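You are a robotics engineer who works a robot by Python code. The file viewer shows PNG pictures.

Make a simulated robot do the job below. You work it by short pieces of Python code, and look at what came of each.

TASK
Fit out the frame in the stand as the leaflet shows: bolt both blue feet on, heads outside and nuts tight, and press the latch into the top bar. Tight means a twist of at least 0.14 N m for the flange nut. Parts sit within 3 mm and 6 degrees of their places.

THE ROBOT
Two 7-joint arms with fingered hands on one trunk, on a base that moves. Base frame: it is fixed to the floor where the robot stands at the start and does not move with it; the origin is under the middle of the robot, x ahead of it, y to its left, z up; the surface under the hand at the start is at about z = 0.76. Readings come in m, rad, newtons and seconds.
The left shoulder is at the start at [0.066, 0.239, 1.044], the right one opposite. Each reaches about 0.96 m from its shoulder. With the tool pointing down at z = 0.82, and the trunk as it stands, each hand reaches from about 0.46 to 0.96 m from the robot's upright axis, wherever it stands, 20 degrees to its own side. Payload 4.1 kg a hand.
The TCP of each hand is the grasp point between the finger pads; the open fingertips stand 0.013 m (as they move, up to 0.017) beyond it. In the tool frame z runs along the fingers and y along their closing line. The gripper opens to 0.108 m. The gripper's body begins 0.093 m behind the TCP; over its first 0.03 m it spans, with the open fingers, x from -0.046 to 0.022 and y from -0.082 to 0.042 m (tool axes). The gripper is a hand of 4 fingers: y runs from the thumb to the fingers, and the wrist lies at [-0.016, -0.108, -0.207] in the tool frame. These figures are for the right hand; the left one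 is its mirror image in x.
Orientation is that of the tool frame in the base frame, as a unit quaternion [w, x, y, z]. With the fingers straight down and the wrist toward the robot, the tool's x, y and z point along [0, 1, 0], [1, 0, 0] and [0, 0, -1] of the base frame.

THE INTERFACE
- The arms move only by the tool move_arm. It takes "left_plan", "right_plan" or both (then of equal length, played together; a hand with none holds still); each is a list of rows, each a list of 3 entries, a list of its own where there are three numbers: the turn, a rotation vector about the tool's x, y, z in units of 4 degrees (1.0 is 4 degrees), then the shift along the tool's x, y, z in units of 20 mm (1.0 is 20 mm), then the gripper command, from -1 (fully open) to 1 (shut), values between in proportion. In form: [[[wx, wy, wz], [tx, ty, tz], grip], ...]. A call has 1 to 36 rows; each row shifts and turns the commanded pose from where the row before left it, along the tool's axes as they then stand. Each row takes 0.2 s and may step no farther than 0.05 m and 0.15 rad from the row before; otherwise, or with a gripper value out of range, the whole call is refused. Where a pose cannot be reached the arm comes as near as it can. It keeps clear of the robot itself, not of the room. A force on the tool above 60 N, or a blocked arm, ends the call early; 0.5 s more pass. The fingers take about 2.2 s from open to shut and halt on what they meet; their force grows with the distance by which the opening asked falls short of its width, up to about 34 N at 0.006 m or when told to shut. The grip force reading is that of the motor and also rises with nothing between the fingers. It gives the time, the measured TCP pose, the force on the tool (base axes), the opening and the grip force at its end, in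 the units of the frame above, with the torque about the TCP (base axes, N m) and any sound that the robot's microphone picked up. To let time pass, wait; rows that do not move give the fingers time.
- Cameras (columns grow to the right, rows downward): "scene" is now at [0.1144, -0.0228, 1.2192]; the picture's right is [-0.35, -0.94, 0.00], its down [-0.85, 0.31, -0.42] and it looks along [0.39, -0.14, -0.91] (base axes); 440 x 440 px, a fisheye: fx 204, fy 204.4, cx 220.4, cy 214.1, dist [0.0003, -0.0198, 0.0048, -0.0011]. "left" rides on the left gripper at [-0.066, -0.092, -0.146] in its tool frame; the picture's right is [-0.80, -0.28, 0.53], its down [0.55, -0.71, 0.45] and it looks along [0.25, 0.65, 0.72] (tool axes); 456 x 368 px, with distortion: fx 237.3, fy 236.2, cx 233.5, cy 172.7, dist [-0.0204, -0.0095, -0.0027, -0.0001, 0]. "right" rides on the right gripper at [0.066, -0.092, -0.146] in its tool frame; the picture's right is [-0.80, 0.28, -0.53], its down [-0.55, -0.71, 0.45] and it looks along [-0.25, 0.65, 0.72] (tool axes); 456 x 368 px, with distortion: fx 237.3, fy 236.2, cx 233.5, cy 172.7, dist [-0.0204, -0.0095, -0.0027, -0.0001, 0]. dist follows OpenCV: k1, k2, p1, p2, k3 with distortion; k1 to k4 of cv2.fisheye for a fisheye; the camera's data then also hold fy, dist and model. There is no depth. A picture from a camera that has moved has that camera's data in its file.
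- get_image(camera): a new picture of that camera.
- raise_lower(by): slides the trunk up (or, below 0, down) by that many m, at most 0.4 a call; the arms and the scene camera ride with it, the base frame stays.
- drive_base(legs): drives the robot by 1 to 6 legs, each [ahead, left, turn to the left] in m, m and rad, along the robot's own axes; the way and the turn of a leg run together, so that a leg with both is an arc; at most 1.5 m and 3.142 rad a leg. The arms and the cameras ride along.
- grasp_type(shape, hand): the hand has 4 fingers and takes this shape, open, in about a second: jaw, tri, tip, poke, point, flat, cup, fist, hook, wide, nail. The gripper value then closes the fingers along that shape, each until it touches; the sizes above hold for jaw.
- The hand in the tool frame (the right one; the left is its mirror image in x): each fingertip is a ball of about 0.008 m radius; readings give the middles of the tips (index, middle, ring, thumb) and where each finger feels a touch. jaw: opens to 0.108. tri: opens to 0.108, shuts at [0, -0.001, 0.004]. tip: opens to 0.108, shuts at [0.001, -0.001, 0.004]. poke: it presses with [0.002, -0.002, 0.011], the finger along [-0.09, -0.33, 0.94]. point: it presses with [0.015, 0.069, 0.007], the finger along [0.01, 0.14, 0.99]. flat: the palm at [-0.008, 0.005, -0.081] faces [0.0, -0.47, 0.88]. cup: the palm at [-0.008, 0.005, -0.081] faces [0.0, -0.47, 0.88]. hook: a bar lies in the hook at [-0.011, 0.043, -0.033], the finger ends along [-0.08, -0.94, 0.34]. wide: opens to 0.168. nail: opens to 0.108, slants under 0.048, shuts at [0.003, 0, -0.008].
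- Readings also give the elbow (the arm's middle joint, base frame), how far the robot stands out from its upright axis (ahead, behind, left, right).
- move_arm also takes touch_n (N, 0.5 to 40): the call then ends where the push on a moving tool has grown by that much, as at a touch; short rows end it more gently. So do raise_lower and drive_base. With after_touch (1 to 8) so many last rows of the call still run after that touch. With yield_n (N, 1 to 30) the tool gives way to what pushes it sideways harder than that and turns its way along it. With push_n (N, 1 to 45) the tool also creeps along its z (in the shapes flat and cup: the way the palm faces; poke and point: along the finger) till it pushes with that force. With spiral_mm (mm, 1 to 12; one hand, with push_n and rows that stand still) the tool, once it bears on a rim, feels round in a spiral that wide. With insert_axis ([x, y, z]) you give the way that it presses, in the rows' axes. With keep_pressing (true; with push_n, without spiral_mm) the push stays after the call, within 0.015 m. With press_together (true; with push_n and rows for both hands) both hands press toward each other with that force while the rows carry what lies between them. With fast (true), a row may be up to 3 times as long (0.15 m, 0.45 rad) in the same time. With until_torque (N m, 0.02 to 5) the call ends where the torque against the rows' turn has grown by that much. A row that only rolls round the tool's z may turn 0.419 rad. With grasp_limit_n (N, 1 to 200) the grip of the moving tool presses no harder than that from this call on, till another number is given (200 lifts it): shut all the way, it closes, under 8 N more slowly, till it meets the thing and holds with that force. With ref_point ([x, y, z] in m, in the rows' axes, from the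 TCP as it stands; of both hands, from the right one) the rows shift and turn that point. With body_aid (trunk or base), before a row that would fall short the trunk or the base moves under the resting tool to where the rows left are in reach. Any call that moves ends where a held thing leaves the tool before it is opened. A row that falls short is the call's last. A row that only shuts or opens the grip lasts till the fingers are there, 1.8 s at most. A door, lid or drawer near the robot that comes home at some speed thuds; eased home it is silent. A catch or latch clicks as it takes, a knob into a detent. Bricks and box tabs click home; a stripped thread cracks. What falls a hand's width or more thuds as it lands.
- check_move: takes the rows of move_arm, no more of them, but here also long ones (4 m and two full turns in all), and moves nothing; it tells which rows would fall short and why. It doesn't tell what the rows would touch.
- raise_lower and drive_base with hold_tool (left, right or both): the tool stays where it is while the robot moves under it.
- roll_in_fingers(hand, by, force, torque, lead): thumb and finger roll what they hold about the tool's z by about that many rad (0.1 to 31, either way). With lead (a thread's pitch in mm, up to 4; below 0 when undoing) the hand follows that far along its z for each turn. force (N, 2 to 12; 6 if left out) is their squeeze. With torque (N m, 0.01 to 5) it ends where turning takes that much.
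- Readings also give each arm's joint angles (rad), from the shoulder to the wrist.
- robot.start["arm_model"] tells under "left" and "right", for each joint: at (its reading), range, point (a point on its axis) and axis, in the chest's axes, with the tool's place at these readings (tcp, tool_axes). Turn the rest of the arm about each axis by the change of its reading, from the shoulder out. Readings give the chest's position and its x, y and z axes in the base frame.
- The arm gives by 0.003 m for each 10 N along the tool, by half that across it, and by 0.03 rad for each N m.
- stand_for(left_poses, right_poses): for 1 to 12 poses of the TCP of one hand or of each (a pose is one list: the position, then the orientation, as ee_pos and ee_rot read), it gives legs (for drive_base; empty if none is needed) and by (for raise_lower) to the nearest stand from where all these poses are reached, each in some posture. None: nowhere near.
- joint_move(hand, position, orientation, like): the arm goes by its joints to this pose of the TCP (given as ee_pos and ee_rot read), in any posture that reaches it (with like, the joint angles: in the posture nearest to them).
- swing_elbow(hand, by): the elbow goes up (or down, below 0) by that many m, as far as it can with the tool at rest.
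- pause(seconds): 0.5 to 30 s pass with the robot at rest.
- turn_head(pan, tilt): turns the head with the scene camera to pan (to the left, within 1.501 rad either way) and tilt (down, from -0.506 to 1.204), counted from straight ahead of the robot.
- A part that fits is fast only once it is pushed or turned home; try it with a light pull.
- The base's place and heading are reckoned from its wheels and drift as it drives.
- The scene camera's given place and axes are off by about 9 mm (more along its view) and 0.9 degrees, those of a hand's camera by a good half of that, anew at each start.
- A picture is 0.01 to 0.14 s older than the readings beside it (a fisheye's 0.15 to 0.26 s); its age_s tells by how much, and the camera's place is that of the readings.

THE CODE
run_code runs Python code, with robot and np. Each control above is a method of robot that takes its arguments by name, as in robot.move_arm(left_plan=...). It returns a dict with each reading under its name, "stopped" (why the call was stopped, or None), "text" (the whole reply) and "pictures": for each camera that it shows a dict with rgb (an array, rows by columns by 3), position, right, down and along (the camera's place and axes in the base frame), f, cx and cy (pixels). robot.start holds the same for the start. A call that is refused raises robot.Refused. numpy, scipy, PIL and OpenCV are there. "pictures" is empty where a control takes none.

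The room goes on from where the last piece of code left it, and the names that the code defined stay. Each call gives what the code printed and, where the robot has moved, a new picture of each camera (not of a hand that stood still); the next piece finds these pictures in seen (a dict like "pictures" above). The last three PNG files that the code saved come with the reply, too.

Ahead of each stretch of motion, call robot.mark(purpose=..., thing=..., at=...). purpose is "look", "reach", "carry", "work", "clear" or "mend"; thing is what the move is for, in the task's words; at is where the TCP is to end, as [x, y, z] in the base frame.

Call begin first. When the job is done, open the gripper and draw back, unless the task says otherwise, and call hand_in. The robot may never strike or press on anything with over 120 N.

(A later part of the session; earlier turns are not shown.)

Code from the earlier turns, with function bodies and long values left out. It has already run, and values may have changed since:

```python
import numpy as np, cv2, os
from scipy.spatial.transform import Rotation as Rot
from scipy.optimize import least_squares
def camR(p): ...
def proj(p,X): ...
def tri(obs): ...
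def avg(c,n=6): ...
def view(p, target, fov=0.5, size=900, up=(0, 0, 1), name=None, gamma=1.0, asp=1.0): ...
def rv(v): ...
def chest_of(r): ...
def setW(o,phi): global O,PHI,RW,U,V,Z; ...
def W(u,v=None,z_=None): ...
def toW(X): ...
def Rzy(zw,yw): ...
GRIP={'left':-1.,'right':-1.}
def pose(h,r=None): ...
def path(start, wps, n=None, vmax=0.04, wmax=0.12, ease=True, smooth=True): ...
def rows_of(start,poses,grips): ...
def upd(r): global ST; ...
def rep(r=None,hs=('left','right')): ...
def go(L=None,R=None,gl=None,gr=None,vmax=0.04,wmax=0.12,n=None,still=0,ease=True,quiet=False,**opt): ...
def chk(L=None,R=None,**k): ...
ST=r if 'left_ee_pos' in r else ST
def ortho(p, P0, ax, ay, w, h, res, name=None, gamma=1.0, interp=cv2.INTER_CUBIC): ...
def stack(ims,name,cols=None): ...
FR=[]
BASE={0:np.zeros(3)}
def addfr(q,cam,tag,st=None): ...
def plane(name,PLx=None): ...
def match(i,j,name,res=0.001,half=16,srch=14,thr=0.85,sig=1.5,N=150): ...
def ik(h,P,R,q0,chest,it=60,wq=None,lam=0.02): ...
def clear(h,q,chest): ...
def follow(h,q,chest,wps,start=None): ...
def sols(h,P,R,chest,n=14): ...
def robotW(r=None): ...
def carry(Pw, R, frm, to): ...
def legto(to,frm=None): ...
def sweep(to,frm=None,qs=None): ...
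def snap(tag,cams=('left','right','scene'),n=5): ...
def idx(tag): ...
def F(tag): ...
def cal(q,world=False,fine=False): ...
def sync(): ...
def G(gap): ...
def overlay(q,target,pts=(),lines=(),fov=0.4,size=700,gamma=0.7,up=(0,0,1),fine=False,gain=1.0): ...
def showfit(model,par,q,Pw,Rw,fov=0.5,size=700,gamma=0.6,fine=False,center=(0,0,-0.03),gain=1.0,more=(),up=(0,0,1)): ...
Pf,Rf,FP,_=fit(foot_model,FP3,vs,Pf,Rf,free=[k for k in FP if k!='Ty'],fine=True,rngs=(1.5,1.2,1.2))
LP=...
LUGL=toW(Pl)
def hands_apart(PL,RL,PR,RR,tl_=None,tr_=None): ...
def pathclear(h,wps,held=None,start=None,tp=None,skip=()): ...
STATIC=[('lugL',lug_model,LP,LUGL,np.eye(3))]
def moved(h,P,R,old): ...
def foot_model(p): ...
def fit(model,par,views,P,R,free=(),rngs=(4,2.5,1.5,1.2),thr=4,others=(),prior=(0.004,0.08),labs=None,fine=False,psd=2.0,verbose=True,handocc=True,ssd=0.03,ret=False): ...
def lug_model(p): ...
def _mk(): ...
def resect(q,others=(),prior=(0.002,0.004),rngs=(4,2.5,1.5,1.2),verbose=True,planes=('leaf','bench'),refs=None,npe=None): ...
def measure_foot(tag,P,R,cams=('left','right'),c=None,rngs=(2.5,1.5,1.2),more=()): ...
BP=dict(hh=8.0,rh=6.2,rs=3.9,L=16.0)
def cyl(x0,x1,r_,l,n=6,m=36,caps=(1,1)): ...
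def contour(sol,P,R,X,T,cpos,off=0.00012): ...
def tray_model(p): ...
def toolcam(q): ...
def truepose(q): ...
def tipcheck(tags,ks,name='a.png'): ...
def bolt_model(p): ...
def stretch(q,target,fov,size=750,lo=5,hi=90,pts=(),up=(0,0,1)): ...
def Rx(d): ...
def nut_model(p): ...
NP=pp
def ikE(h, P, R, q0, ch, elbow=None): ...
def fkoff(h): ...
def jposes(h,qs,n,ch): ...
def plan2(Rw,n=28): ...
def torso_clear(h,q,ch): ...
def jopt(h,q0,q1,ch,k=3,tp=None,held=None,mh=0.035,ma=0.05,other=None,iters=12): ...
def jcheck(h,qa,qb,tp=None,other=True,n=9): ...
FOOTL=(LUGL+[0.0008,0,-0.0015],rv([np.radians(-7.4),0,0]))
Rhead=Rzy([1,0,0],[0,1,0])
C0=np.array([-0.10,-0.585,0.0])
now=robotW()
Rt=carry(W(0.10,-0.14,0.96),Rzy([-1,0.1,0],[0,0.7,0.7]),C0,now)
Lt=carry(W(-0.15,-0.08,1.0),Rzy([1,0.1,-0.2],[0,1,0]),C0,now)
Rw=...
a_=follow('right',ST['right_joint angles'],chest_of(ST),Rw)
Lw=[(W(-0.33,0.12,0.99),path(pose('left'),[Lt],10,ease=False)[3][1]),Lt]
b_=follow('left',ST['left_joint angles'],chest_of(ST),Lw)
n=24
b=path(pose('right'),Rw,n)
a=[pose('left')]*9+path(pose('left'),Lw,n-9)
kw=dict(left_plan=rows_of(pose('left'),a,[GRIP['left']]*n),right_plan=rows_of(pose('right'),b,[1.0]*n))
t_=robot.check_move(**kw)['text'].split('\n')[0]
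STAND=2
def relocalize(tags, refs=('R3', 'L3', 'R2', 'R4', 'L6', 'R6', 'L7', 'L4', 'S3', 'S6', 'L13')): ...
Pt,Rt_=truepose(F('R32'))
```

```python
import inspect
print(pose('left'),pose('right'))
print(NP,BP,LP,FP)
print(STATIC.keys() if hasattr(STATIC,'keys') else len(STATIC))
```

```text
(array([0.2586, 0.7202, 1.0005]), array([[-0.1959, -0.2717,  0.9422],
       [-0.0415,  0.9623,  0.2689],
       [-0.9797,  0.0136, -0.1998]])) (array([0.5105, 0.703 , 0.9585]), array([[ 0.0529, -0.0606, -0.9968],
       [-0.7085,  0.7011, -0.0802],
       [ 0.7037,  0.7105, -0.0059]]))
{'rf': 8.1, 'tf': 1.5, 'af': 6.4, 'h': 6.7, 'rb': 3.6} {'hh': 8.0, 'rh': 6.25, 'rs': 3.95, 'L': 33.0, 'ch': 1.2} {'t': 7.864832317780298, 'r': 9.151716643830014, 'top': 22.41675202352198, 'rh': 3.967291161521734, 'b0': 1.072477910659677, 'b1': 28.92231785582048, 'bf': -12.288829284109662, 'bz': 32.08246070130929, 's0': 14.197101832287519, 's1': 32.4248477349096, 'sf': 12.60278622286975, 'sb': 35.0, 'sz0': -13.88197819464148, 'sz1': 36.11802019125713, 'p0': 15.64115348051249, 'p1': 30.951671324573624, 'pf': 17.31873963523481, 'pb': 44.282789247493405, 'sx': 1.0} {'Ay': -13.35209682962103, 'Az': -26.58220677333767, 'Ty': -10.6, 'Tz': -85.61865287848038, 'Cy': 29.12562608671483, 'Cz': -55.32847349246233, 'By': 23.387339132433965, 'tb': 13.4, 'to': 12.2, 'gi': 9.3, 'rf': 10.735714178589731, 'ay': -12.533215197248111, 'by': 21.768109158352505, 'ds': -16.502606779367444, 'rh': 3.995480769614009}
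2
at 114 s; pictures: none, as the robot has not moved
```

```python
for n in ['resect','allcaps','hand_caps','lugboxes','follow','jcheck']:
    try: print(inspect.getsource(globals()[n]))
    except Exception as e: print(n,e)
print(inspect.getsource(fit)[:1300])
print(ST['text'])
PR,RR=pose('right')
stack([view(cal(F('L32')),PR,0.35,700,gamma=0.7)['rgb'],view(cal(F('R32')),PR,0.5,700,gamma=0.7)['rgb']],'a.png')
stack([F('L32')['rgb'],F('R32')['rgb'],F('S32')['rgb']],'b.png')
```

```text
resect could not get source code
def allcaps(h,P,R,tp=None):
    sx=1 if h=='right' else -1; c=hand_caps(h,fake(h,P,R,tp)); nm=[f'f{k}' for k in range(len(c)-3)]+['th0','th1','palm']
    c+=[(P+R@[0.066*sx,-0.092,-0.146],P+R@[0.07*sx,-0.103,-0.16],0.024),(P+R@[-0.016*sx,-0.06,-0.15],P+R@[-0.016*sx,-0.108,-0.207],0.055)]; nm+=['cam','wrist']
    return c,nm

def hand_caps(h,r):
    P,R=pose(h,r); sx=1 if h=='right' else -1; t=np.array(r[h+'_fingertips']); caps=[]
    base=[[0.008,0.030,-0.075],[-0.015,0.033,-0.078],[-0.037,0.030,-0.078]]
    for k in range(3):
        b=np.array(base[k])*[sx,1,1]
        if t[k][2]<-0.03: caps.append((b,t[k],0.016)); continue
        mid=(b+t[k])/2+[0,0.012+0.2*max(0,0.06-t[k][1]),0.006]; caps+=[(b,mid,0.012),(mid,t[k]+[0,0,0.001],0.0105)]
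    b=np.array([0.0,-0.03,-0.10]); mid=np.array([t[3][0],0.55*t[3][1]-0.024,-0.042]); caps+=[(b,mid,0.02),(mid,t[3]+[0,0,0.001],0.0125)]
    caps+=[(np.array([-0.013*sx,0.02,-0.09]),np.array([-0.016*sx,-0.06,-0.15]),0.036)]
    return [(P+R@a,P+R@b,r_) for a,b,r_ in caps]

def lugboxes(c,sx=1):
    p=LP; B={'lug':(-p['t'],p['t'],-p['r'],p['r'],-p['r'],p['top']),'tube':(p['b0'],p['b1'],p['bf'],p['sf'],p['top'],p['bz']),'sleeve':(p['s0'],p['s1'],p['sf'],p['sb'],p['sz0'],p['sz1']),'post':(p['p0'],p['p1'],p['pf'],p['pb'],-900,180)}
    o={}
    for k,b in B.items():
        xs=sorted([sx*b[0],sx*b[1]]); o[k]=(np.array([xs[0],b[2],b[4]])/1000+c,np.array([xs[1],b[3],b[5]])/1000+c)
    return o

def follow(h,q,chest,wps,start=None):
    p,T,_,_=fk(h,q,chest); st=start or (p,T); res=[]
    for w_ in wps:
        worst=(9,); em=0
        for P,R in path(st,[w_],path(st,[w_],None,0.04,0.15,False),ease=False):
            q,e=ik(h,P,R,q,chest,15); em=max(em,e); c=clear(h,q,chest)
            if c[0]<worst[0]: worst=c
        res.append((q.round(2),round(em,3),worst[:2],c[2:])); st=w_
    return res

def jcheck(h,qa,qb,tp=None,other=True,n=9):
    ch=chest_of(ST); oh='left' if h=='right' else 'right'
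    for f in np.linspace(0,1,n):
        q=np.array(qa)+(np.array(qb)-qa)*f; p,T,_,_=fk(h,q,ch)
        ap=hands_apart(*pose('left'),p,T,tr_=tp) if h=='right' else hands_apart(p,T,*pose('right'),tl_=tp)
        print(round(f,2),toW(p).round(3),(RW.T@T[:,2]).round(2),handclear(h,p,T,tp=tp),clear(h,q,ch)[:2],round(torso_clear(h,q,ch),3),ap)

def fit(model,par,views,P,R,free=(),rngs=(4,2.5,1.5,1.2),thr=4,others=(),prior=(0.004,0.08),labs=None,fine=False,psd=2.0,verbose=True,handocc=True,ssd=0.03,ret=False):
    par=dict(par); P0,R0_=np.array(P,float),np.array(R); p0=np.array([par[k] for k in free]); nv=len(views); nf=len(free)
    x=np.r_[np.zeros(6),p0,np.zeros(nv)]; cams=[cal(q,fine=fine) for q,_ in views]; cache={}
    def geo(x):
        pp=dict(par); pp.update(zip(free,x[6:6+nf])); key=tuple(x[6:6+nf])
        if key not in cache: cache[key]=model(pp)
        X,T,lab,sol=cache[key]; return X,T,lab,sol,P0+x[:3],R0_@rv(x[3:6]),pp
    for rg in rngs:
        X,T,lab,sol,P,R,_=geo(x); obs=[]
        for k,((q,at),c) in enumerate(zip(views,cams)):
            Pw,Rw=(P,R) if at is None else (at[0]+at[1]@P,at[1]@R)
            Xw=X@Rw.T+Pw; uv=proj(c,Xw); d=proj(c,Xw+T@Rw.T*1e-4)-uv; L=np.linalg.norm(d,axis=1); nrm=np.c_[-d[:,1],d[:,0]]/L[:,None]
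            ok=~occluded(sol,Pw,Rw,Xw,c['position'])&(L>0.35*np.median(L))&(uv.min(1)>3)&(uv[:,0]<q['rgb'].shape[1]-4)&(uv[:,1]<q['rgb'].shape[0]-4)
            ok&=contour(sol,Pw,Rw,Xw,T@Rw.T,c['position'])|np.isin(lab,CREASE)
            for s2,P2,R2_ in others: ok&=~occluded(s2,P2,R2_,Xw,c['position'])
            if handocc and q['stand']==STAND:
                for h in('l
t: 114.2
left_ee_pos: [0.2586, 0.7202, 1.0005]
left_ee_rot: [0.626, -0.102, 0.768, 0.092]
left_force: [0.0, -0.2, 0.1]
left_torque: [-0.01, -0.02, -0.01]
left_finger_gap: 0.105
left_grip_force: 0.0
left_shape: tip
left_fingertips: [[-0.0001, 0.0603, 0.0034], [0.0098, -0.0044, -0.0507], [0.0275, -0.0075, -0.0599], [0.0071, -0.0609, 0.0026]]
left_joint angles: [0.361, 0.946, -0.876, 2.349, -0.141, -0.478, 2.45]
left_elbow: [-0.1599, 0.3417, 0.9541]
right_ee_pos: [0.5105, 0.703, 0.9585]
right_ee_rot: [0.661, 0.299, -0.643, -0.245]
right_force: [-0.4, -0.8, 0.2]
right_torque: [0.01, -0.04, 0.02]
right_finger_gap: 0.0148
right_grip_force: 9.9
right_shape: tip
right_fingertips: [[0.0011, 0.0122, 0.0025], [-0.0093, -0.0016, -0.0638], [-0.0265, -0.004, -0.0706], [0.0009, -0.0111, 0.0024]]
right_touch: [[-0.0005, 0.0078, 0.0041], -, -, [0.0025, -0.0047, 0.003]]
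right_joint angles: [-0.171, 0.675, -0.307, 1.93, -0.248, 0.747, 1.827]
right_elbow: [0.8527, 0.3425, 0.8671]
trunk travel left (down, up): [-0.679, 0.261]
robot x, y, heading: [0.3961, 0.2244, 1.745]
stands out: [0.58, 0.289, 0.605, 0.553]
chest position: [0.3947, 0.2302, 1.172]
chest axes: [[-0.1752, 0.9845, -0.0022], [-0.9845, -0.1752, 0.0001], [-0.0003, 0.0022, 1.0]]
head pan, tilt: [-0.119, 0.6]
at 114 s; pictures: a.png, b.png
```

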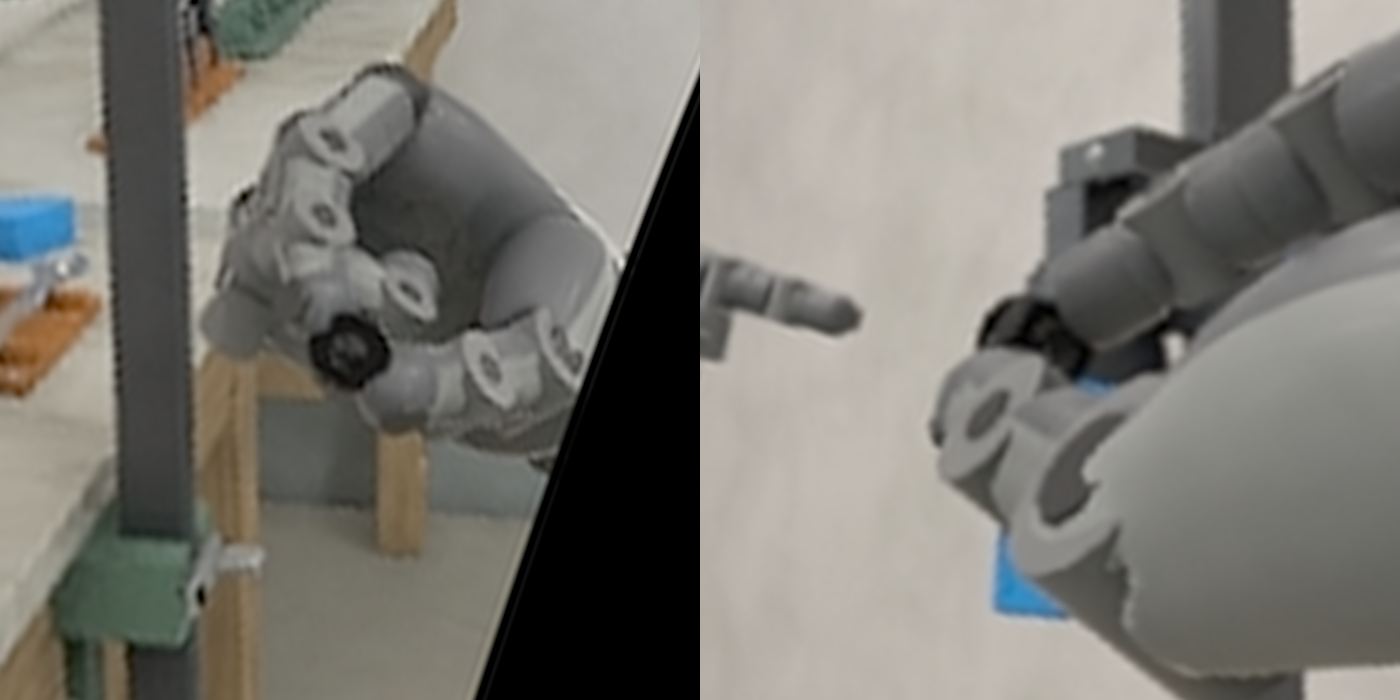

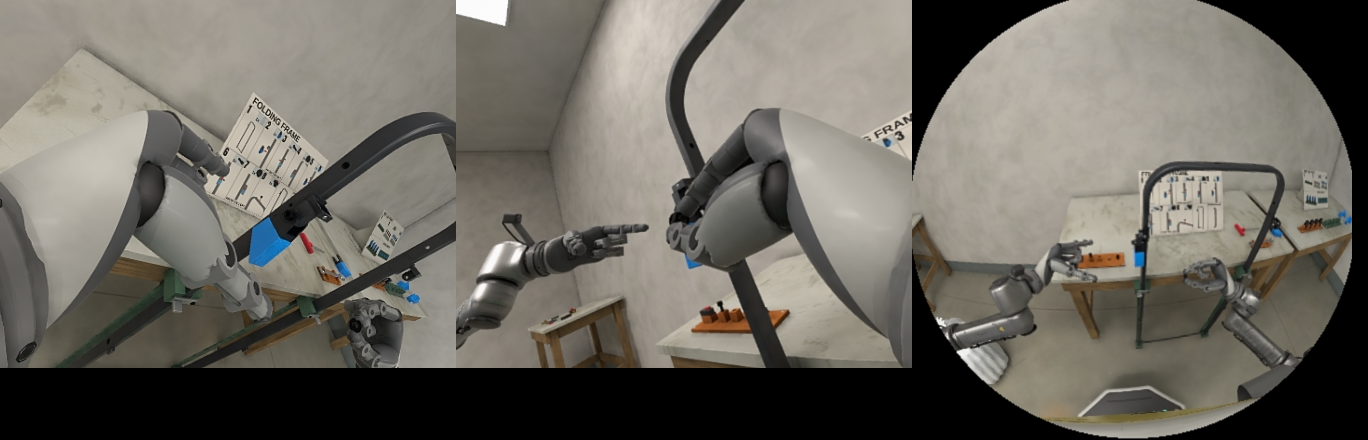

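```python
rn=np.array([[0,0,-1.],[0,1,0],[1,0,0]])  # nut axes in tool
pn=np.array([0.001,0.0007,0.0087])
PR,RR=pose('right')
qR,qL,qS=F('R32'),F('L32'),F('S32')
Pt,Rt=truepose(qR); print(toW(Pt),toW(PR), np.degrees(Rot.from_matrix(RR.T@Rt).as_rotvec()))
Pn=Pt+Rt@pn; Rn=Rt@rn
ims=[]
for q in (qR,qL,qS):
    d=np.linalg.norm(Pn-q['position'])
    ims.append(showfit(nut_model,NP,q,Pn,Rn,0.05/d,480,center=(-0.003,0,0),fine=True,gamma=0.5))
for q in (qR,qL,qS):
    d=np.linalg.norm(Pn-q['position'])
    ims.append(view(cal(q,fine=True),Pn-0.003*Rn[:,0],0.05/d,480,gamma=0.5)['rgb'])
stack(ims,'a.png',3)
```

```text
[ 0.0956 -0.1322  0.9589] [ 0.0944 -0.1329  0.9585] [-0.1563 -0.0664 -0.1253]
at 114 s; pictures: a.png
```

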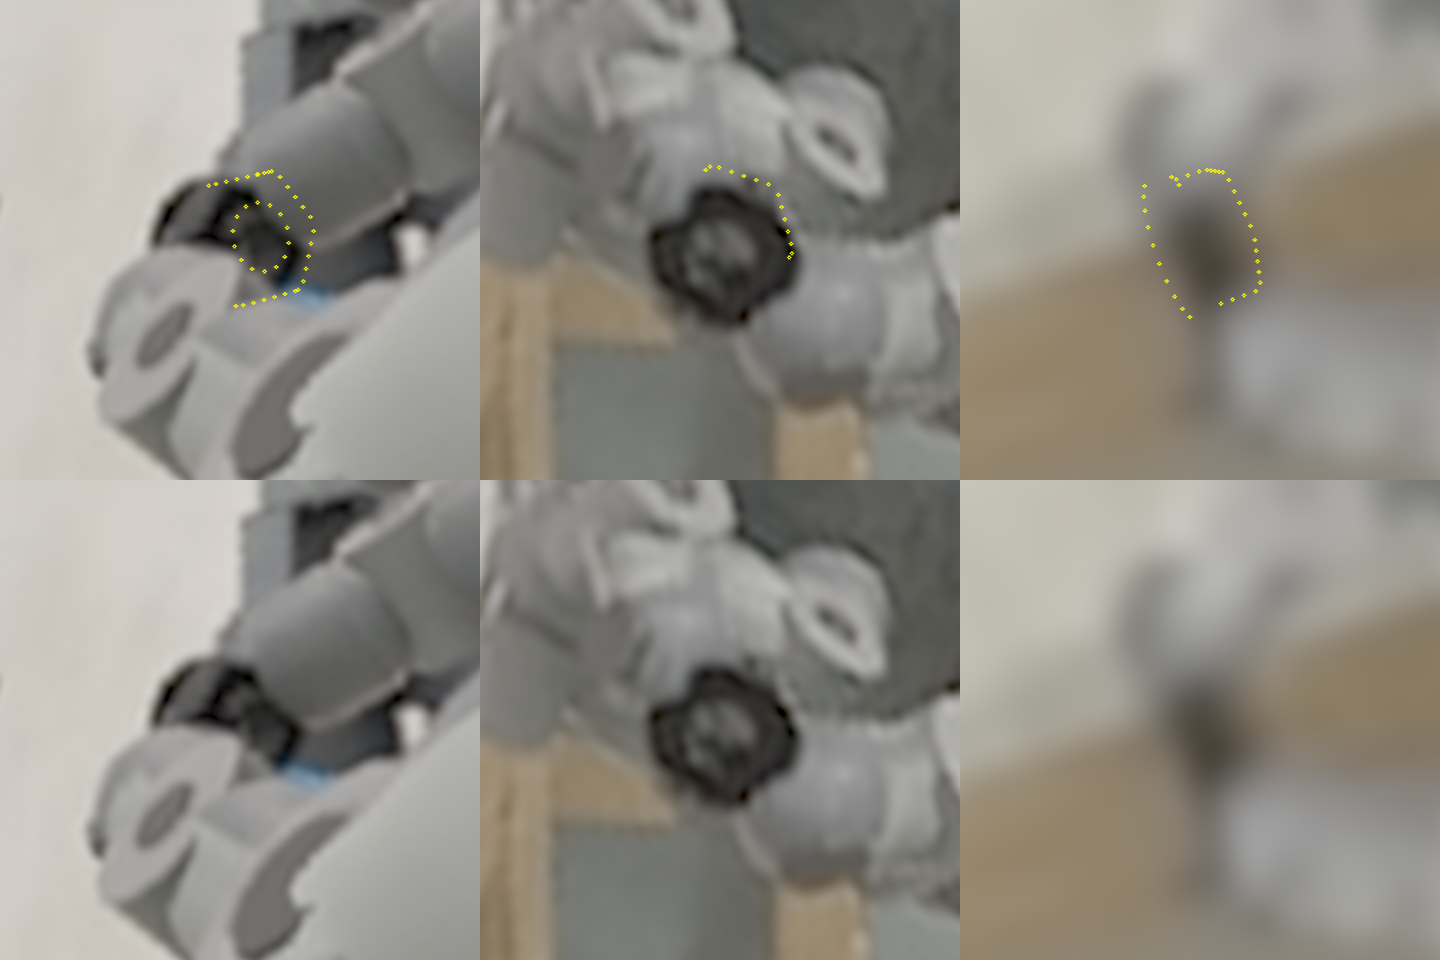

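```python
def nutlines(Pn,Rn,p=NP):
    a=np.linspace(0,2*np.pi,49); L=[]
    for x,r_ in((0,p['rf']),(-p['tf'],p['rf']),(0,p['rb']),(-p['h'],p['rb'])):
        L.append(np.c_[np.full(49,x),r_*np.cos(a),r_*np.sin(a)]/1000@Rn.T+Pn)
    a=np.pi/6+np.arange(7)*np.pi/3; rc=p['af']/np.cos(np.pi/6)
    L.append(np.c_[np.full(7,-p['h']),rc*np.cos(a),rc*np.sin(a)]/1000@Rn.T+Pn)
    return L
def shownut(qs,Pn,Rn,span=0.04,size=480,name='a.png',extra=(),gamma=0.5,c=None):
    ims=[];raw=[]; c=Pn-0.003*Rn[:,0] if c is None else c
    for q in qs:
        d=np.linalg.norm(c-q['position'])
        ims.append(overlay(q,c,lines=nutlines(Pn,Rn)+list(extra),fov=span/d,size=size,gamma=gamma,fine=True))
        raw.append(overlay(q,c,fov=span/d,size=size,gamma=gamma,fine=True))
    stack(ims+raw,name,len(qs))
shownut([qR,qL],Pn,Rn,size=600)
print('e' in qL, 'e' in qR)
```

```text
True True
at 114 s; pictures: a.png
```

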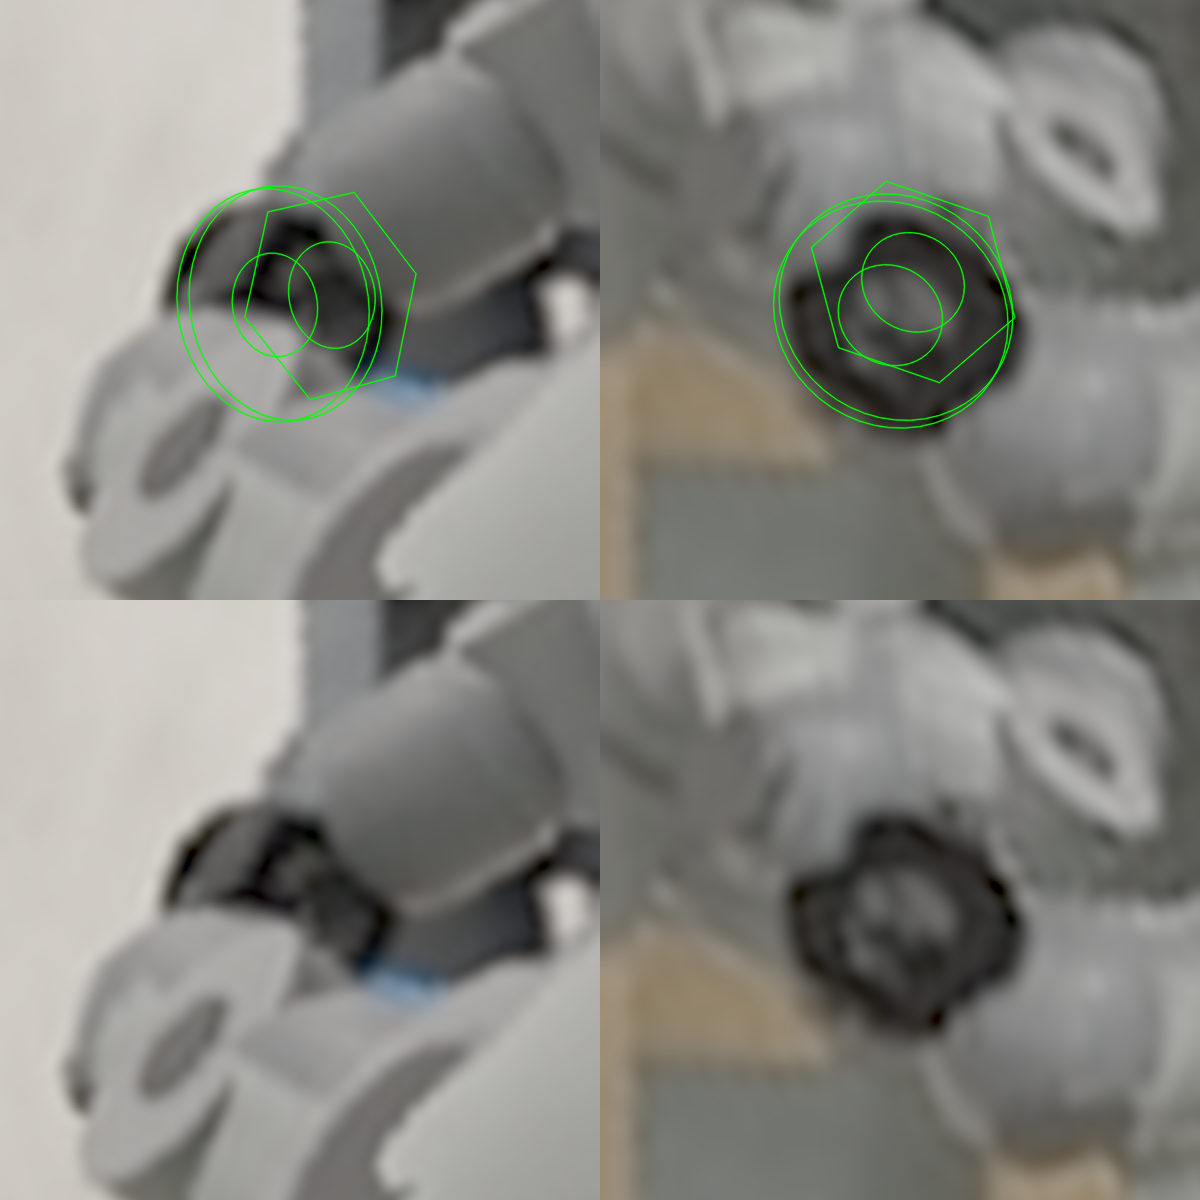

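```python
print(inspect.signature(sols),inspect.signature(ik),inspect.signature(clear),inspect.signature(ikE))
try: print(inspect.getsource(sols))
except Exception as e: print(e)
am=robot.start['arm_model']['right']; print([j['range'] for j in am['joints']] if 'joints' in am else am)
ch=chest_of(ST); q0=np.array(ST['right_joint angles'])
for th in (-20,0,20,45,70,90,120,160,180,200,-45,-90,-135):
    R=Rzy([-1,0,0],[0,np.sin(np.radians(th)),np.cos(np.radians(th))]); P=W(LUGL+[0.028,0,0])
    try:
        s=sols('right',P,R,ch)
        print(th,len(s)); 
        for x in s[:4]: print('   ',x)
    except Exception as e: print('err',e); break
```

```text
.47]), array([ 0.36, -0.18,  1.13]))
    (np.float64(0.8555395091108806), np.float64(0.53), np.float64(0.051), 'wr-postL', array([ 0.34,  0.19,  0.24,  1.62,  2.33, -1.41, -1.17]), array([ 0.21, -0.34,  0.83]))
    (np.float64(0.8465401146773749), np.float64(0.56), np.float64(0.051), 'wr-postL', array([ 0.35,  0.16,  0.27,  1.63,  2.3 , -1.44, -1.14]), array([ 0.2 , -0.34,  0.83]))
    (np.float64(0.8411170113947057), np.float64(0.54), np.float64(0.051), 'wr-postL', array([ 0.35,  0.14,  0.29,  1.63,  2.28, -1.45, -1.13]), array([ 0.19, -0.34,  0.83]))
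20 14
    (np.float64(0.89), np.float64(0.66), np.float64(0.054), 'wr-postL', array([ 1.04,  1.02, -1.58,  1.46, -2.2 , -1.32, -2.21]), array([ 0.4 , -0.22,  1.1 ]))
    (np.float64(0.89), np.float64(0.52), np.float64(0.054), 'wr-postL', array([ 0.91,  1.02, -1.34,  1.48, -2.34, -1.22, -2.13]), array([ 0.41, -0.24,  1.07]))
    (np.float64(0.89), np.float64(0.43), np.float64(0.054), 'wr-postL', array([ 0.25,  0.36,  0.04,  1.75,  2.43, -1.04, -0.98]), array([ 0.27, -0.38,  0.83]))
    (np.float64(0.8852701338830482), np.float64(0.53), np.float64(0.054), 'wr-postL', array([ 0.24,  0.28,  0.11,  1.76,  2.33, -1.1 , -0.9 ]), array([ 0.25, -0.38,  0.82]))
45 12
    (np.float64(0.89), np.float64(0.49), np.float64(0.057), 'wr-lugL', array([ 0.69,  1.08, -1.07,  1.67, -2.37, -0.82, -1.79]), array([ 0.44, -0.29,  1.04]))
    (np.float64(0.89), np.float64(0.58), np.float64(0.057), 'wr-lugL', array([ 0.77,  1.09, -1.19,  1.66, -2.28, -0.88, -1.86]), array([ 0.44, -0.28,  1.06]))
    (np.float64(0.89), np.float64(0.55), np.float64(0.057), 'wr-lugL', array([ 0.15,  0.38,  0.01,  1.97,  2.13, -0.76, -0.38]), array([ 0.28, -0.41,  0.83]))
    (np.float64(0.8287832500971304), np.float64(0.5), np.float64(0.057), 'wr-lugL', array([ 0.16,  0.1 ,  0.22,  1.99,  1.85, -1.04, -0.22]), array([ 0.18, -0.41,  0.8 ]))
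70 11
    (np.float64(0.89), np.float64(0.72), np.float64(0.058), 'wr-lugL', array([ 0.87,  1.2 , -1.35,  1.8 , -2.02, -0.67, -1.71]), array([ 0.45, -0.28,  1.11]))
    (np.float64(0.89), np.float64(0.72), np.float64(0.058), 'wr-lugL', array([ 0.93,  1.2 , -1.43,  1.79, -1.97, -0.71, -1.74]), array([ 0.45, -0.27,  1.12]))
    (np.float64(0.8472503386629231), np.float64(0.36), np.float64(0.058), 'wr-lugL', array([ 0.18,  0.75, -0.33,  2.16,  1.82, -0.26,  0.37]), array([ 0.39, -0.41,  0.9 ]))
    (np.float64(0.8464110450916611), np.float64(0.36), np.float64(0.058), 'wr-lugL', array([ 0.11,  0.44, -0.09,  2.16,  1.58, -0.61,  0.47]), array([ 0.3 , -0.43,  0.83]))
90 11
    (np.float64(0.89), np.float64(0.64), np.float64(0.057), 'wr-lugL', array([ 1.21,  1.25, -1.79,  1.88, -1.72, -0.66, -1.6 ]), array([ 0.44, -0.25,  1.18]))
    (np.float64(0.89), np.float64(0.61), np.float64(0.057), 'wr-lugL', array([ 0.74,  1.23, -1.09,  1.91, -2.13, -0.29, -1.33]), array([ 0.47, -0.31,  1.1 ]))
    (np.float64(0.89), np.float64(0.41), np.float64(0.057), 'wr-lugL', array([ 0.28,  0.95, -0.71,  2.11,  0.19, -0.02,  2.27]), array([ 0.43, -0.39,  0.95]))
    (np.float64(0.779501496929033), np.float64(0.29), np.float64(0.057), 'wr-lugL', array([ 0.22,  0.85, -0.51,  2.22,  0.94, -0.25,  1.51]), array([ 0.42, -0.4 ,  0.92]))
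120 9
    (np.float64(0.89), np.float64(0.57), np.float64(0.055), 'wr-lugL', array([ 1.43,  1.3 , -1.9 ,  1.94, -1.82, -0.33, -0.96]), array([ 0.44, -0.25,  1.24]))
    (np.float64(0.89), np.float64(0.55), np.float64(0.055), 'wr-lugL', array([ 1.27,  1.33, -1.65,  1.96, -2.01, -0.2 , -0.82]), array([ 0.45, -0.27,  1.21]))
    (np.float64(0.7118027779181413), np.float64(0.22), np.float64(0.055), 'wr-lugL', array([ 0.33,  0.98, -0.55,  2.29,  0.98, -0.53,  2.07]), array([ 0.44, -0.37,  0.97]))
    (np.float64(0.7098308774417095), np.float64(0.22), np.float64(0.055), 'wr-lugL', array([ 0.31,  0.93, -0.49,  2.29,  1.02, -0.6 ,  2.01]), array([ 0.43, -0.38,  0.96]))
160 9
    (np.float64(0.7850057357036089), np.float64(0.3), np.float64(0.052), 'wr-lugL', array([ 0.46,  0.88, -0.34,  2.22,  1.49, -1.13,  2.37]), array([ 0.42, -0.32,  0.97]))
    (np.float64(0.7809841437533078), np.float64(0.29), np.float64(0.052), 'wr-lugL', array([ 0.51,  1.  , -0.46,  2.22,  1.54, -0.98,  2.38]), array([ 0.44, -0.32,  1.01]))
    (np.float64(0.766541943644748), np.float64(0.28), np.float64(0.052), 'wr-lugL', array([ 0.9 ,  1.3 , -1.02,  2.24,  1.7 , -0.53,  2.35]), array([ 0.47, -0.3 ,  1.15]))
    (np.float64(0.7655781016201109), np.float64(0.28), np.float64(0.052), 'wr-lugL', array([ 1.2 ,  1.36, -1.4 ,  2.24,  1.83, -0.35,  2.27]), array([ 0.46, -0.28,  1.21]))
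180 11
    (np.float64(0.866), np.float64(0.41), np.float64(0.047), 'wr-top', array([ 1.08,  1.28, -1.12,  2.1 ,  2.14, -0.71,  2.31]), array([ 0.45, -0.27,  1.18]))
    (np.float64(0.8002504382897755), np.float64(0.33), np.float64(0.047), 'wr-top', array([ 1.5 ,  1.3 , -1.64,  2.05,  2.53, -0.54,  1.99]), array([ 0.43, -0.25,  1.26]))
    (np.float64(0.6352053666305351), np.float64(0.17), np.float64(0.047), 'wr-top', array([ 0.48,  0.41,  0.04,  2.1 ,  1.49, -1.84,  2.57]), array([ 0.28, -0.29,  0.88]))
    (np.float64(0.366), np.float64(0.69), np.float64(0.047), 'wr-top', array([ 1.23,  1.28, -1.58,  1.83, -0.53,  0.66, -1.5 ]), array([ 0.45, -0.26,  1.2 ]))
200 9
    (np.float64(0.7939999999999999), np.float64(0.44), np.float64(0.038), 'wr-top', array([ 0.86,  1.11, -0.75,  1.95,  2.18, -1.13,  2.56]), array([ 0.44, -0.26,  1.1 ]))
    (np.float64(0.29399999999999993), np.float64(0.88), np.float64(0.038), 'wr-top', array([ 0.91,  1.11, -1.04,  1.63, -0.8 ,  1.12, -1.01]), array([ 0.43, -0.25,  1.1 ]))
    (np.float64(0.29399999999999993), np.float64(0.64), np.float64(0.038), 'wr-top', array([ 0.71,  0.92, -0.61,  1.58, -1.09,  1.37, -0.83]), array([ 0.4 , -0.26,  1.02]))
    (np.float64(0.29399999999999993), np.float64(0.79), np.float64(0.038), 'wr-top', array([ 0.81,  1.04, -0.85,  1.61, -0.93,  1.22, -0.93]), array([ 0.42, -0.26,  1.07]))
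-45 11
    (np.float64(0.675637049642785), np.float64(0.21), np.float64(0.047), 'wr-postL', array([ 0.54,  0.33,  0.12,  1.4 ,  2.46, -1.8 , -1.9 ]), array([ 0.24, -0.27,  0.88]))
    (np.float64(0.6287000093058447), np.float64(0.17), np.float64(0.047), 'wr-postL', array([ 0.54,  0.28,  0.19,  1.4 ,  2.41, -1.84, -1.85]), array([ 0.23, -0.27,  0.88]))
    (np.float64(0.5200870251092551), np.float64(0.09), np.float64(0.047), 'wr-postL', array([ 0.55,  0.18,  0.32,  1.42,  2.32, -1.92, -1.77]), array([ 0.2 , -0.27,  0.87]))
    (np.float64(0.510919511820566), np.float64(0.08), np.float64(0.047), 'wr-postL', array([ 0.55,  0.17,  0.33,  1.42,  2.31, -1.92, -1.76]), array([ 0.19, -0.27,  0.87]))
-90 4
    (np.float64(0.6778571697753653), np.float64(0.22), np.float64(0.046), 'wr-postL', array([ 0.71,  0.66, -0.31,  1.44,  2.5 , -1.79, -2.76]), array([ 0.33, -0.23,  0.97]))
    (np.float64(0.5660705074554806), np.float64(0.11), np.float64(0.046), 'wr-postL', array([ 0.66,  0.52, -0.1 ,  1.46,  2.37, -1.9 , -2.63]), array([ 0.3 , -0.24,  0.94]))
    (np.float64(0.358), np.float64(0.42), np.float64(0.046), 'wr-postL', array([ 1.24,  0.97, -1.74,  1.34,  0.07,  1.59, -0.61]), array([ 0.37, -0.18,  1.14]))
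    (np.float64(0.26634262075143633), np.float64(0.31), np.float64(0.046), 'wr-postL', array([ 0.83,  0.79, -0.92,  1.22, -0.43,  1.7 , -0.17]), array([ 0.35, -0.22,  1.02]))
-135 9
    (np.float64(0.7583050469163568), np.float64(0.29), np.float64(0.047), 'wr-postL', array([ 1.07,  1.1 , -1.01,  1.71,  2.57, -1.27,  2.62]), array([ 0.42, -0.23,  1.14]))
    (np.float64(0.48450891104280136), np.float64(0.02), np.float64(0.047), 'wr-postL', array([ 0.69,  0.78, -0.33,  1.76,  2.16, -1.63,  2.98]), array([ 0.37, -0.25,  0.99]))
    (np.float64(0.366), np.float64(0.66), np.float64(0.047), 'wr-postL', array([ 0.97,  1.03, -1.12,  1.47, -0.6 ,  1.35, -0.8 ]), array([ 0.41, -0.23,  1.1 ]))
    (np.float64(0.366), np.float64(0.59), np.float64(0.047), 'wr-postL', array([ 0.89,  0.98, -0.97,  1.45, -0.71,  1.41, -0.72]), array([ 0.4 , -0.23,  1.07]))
at 114 s; pictures: none, as the robot has not moved
```

```python
def toolortho(q,P,R,x0=0.001,w=0.1,h=0.1,res=0.00014,zc=-0.03,gamma=0.8,fine=True):
    c=P+R@[x0,0,zc]
    im=ortho(cal(q,fine=fine),c,-R[:,2],R[:,1],w,h,res,gamma=gamma,interp=cv2.INTER_LANCZOS4)
    im=np.ascontiguousarray(np.clip(im,0,255).astype(np.uint8)); H_,W_=im.shape[:2]
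    for z_ in np.arange(-0.08,0.021,0.01):
        x=int(W_/2-(z_-zc)/res); cv2.line(im,(x,0),(x,12),(255,255,0),1); cv2.putText(im,'%d'%round(z_*1000),(x-10,28),0,0.45,(255,255,0),1)
        for y_ in np.arange(-0.05,0.051,0.01):
            y=int(H_/2-y_/res); cv2.circle(im,(x,y),1,(255,0,0),-1)
    for y_ in np.arange(-0.05,0.051,0.01):
        y=int(H_/2-y_/res); cv2.putText(im,'%d'%round(y_*1000),(2,y+4),0,0.45,(255,255,0),1)
    return im
qq=addfr(avg('scene',12),'scene','S32b'); 
if 'e' in qS: qq['e']=qS['e']
stack([toolortho(qq,Pt,Rt),toolortho(qR,Pt,Rt,x0=0.008)],'a.png')
print(Rt.T@(cal(qq)['position']-Pt))
```

```text
[0.5316 0.0809 0.1485]
at 114 s; pictures: a.png
```

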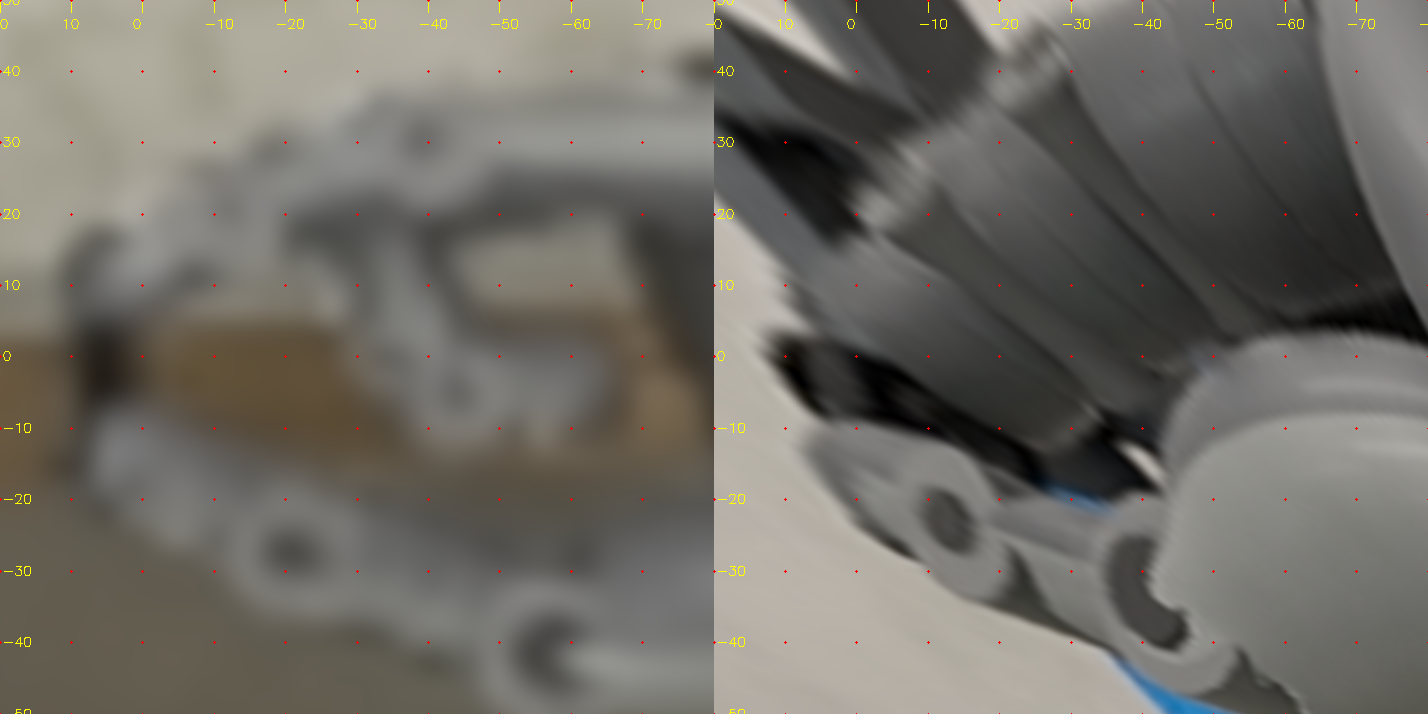

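```python
# nut place in the tool from the two views
def vray(q,c,span,size,u,v):
    d=np.linalg.norm(c-q['position']); vw=view(cal(q,fine=True),c,span/d,size); return vw,(u,v)
c=Pn-0.003*Rn[:,0]
vR=view(cal(qR,fine=True),c,0.04/np.linalg.norm(c-qR['position']),600); vL=view(cal(qL,fine=True),c,0.04/np.linalg.norm(c-qL['position']),600)
print(proj(vR,Pn),proj(vL,Pn))
a=proj(vR,Pn)+[-14,8]; b=proj(vL,Pn)+[14,12]
try:
    X=tri([(vR,*a),(vL,*b)]); print(X); X=X[0] if isinstance(X,tuple) else X; print(Rt.T@(X-Pt)*1000)
except Exception as e: print(e)
def Rnutf(tilt,roll,sx=1):
    t=np.radians(tilt); r=np.radians(roll)
    return Rzy([-sx*np.cos(t),0,np.sin(t)],[sx*np.sin(t),np.sin(r),np.cos(t)*np.cos(r)])
Rn1=Rnutf(5,2)
def nutpose(x,R,c=LUGL,sx=1,p=None): return W(c+[sx*x,0,0])-R@(pn if p is None else p),R
wR=[(W(0.075,-0.05,0.985),Rnutf(4,12)),nutpose(0.05,Rn1),nutpose(0.034,Rn1)]
for x in follow('right',np.array(ST['right_joint angles']),chest_of(ST),wR+[nutpose(0.017,Rn1)]): print(x)
wL=[(W(LUGL+[-0.045,0,0]),Rhead)]
for x in follow('left',np.array(ST['left_joint angles']),chest_of(ST),wL+[(W(LUGL+[-0.012,0,0]),Rhead)]): print(x)
chk(L=wL,R=wR)
print(am if not isinstance(am,dict) else list(am.keys()))
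```

```text
[274.8749 304.3494] [289.7745 314.8406]
(array([0.5027, 0.702 , 0.9594]), [array([-0.2,  0.6]), array([-0.1, -0.6])])
[ 1.2771 -0.4701  8.9556]
(array([ 0.22,  0.52, -0.32,  1.49, -0.25,  1.23,  1.5 ]), np.float64(0.0), (np.float64(0.085), 'wr-bench'), (array([ 0.32, -0.39,  0.85]), array([ 0.27, -0.06,  0.86])))
(array([ 0.35,  0.43, -0.34,  1.35, -0.28,  1.32,  1.36]), np.float64(0.0), (np.float64(0.063), 'wr-bench'), (array([ 0.28, -0.34,  0.85]), array([ 0.23, -0.01,  0.87])))
(array([ 0.35,  0.41, -0.35,  1.36, -0.29,  1.3 ,  1.35]), np.float64(0.0), (np.float64(0.062), 'wr-postL'), (array([ 0.27, -0.34,  0.85]), array([ 0.22, -0.01,  0.87])))
(array([ 0.36,  0.39, -0.37,  1.37, -0.31,  1.27,  1.34]), np.float64(0.0), (np.float64(0.046), 'wr-postL'), (array([ 0.27, -0.34,  0.85]), array([ 0.2 , -0.01,  0.87])))
(array([ 0.47,  0.65, -0.9 ,  2.03, -0.1 , -0.23,  2.43]), np.float64(0.0), (np.float64(0.092), 'wr-lugL'), (array([-0.54, -0.33,  0.9 ]), array([-0.27, -0.13,  0.98])))
(array([ 0.5 ,  0.57, -0.92,  2.  , -0.12, -0.29,  2.42]), np.float64(0.0), (np.float64(0.06), 'wr-lugL'), (array([-0.51, -0.32,  0.89]), array([-0.24, -0.13,  0.98])))
9 rows: every row is in reach
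['at', 'range', 'point', 'axis', 'slides', 'tcp', 'tool_axes']
at 114 s; pictures: scene
```

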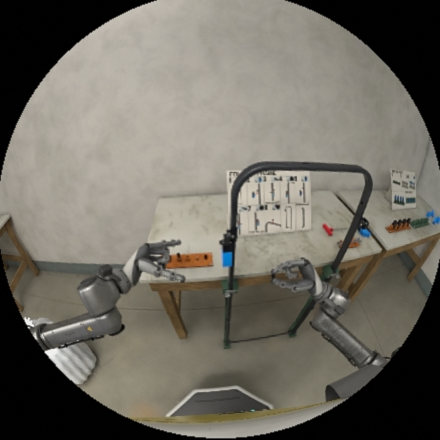

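```python
pn=np.array([0.0011,0.0,0.0089])
qL0=np.array(ST['left_joint angles'])
for a in (-0.4,0,0.4,0.8):
    print(a,follow('left',qL0,chest_of(ST),wL+[(W(LUGL+[-0.012,0,0]),Rhead),(W(LUGL+[-0.012,0,0]),Rhead@rv([0,0,a]))])[-1])
robot.mark(purpose='reach',thing='head of the left bolt; flange nut to its tip',at=W(LUGL+[-0.045,0,0]).tolist())
r=upd(robot.grasp_type(shape='nail',hand='left')); print(r['left_fingertips'],r['left_finger_gap'])
wR=[(W(0.08,-0.05,0.985),Rnutf(4,12)),nutpose(0.052,Rn1),nutpose(0.036,Rn1)]
r=go(L=wL,R=wR,gl=G(0.026),vmax=0.025,wmax=0.1,still=2)
print(r['left_fingertips'],r['right_fingertips'])
fs=snap('33')
for k in ('left','right'): resect(fs[k],others=[])
```

```text
-0.4 (array([ 0.65,  0.69, -1.02,  2.13,  0.2 , -0.53,  2.64]), np.float64(0.0), (np.float64(0.06), 'wr-lugL'), (array([-0.54, -0.28,  0.95]), array([-0.24, -0.13,  1.02])))
0 (array([ 0.5 ,  0.57, -0.92,  2.  , -0.12, -0.29,  2.42]), np.float64(0.0), (np.float64(0.06), 'wr-lugL'), (array([-0.51, -0.32,  0.89]), array([-0.24, -0.13,  0.98])))
0.4 (array([ 0.38,  0.42, -0.77,  1.83, -0.35,  0.06,  2.18]), np.float64(0.0), (np.float64(0.058), 'wr-lugL'), (array([-0.46, -0.35,  0.85]), array([-0.24, -0.11,  0.94])))
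0.8 (array([ 0.34,  0.27, -0.63,  1.65, -0.45,  0.45,  1.87]), np.float64(0.0), (np.float64(0.056), 'wr-lugL'), (array([-0.41, -0.36,  0.83]), array([-0.24, -0.08,  0.91])))
[[-0.0001, 0.0603, 0.0034], [0.0098, -0.0044, -0.0507], [0.0275, -0.0075, -0.0599], [0.0071, -0.0609, 0.0026]] 0.105
t 118.0 stopped: None
  left W [-0.0678 -0.0242  0.9941] z [ 1.    -0.005 -0.003] y [ 0.005  1.    -0.004] F [-0.1  0.2 -0.3] T [-0.03  0.01 -0.02] gap 0.0267 gf 0.1 q [0.456, 0.649, -0.888, 2.051, -0.075, -0.253, 2.4]
  right W [ 0.0258 -0.021   0.9927] z [-0.996  0.001  0.086] y [0.086 0.038 0.996] F [-0.2  0.1 -1.1] T [-0.02  0.03 -0.01] gap 0.0148 gf 10.3 q [0.349, 0.433, -0.367, 1.379, -0.274, 1.29, 1.342]
  * left_mean force [-0.28, -0.19, -0.24]
  * right_mean force [-0.14, 0.18, 0.02]
  * right_touch [[-0.0004, 0.0082, 0.0035], None, None, [0.0017, -0.0048, 0.003]]
  * left joints allow a turn about the tool's z of [6.283, -2.967]
  * right joints allow a turn about the tool's z of [2.443, -4.887]
[[-0.0009, 0.0209, -0.0068], [0.0098, -0.0044, -0.0507], [0.0263, -0.0076, -0.0601], [-0.0002, -0.0223, -0.009]] [[0.0011, 0.0122, 0.0025], [-0.0093, -0.0016, -0.0638], [-0.0265, -0.004, -0.0706], [0.0009, -0.0111, 0.0024]]
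L33 pts 206 edges 102 rms 0.13 0.26 TCP err W mm [ 1.3  1.3 -1.4] rot mrad [-0.4  0.6  2.5]
R33 pts 0 edges 42 rms None 0.32 TCP err W mm [ 2.   1.7 -1.8] rot mrad [-1.   0.4  4.6]
at 118 s; pictures: scene, right, left
```

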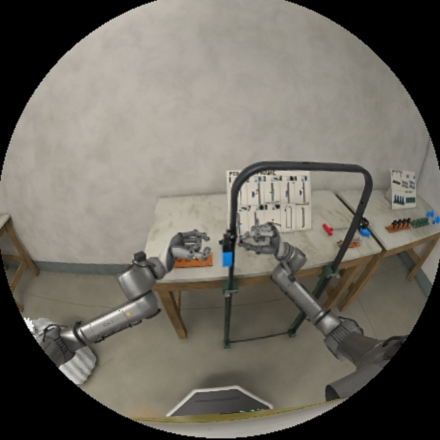

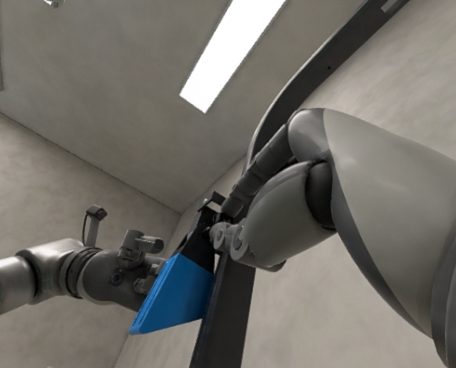

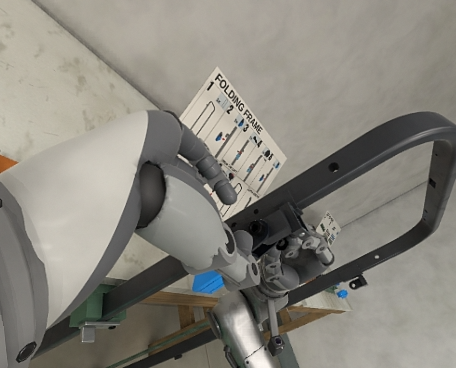

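```python
print(FOOTL)
def footW(Fl=None):
    Fl=Fl or FOOTL; return W(Fl[0]),RW@Fl[1]
Pf,Rf=footW()
def circ(c,ax,r_,n=37):
    ax=np.array(ax,float); a=np.cross(ax,[0.3,0.5,0.8]); a/=np.linalg.norm(a); b=np.cross(ax,a); t=np.linspace(0,2*np.pi,n)
    return c+r_*(np.cos(t)[:,None]*a+np.sin(t)[:,None]*b)
qR,qL,qS=F('R33'),F('L33'),F('S33')
Pt,Rt=truepose(qR); Pn=Pt+Rt@pn; Rn=Rt@rn
Pb=W(LUGL+[-0.0122,0,0])
more=[(lug_model,LP,W(LUGL),RW),(bolt_model,dict(BP,L=32.),Pb,RW),(nut_model,NP,Pn,Rn)]
ims=[showfit(foot_model,FP,q,Pf,Rf,0.11/np.linalg.norm(Pf-q['position']),700,center=(0.005,0,0),more=more,fine=True,gamma=0.5) for q in (qR,qL)]
ims+=[overlay(q,Pf+Rf@[0.005,0,0],fov=0.11/np.linalg.norm(Pf-q['position']),size=700,gamma=0.5,fine=True) for q in (qR,qL)]
stack(ims,'a.png',2)
```

```text
(array([-0.021 , -0.0226,  0.9934]), array([[ 1.    , -0.    ,  0.    ],
       [ 0.    ,  0.9917,  0.1288],
       [-0.    , -0.1288,  0.9917]]))
at 118 s; pictures: a.png
```

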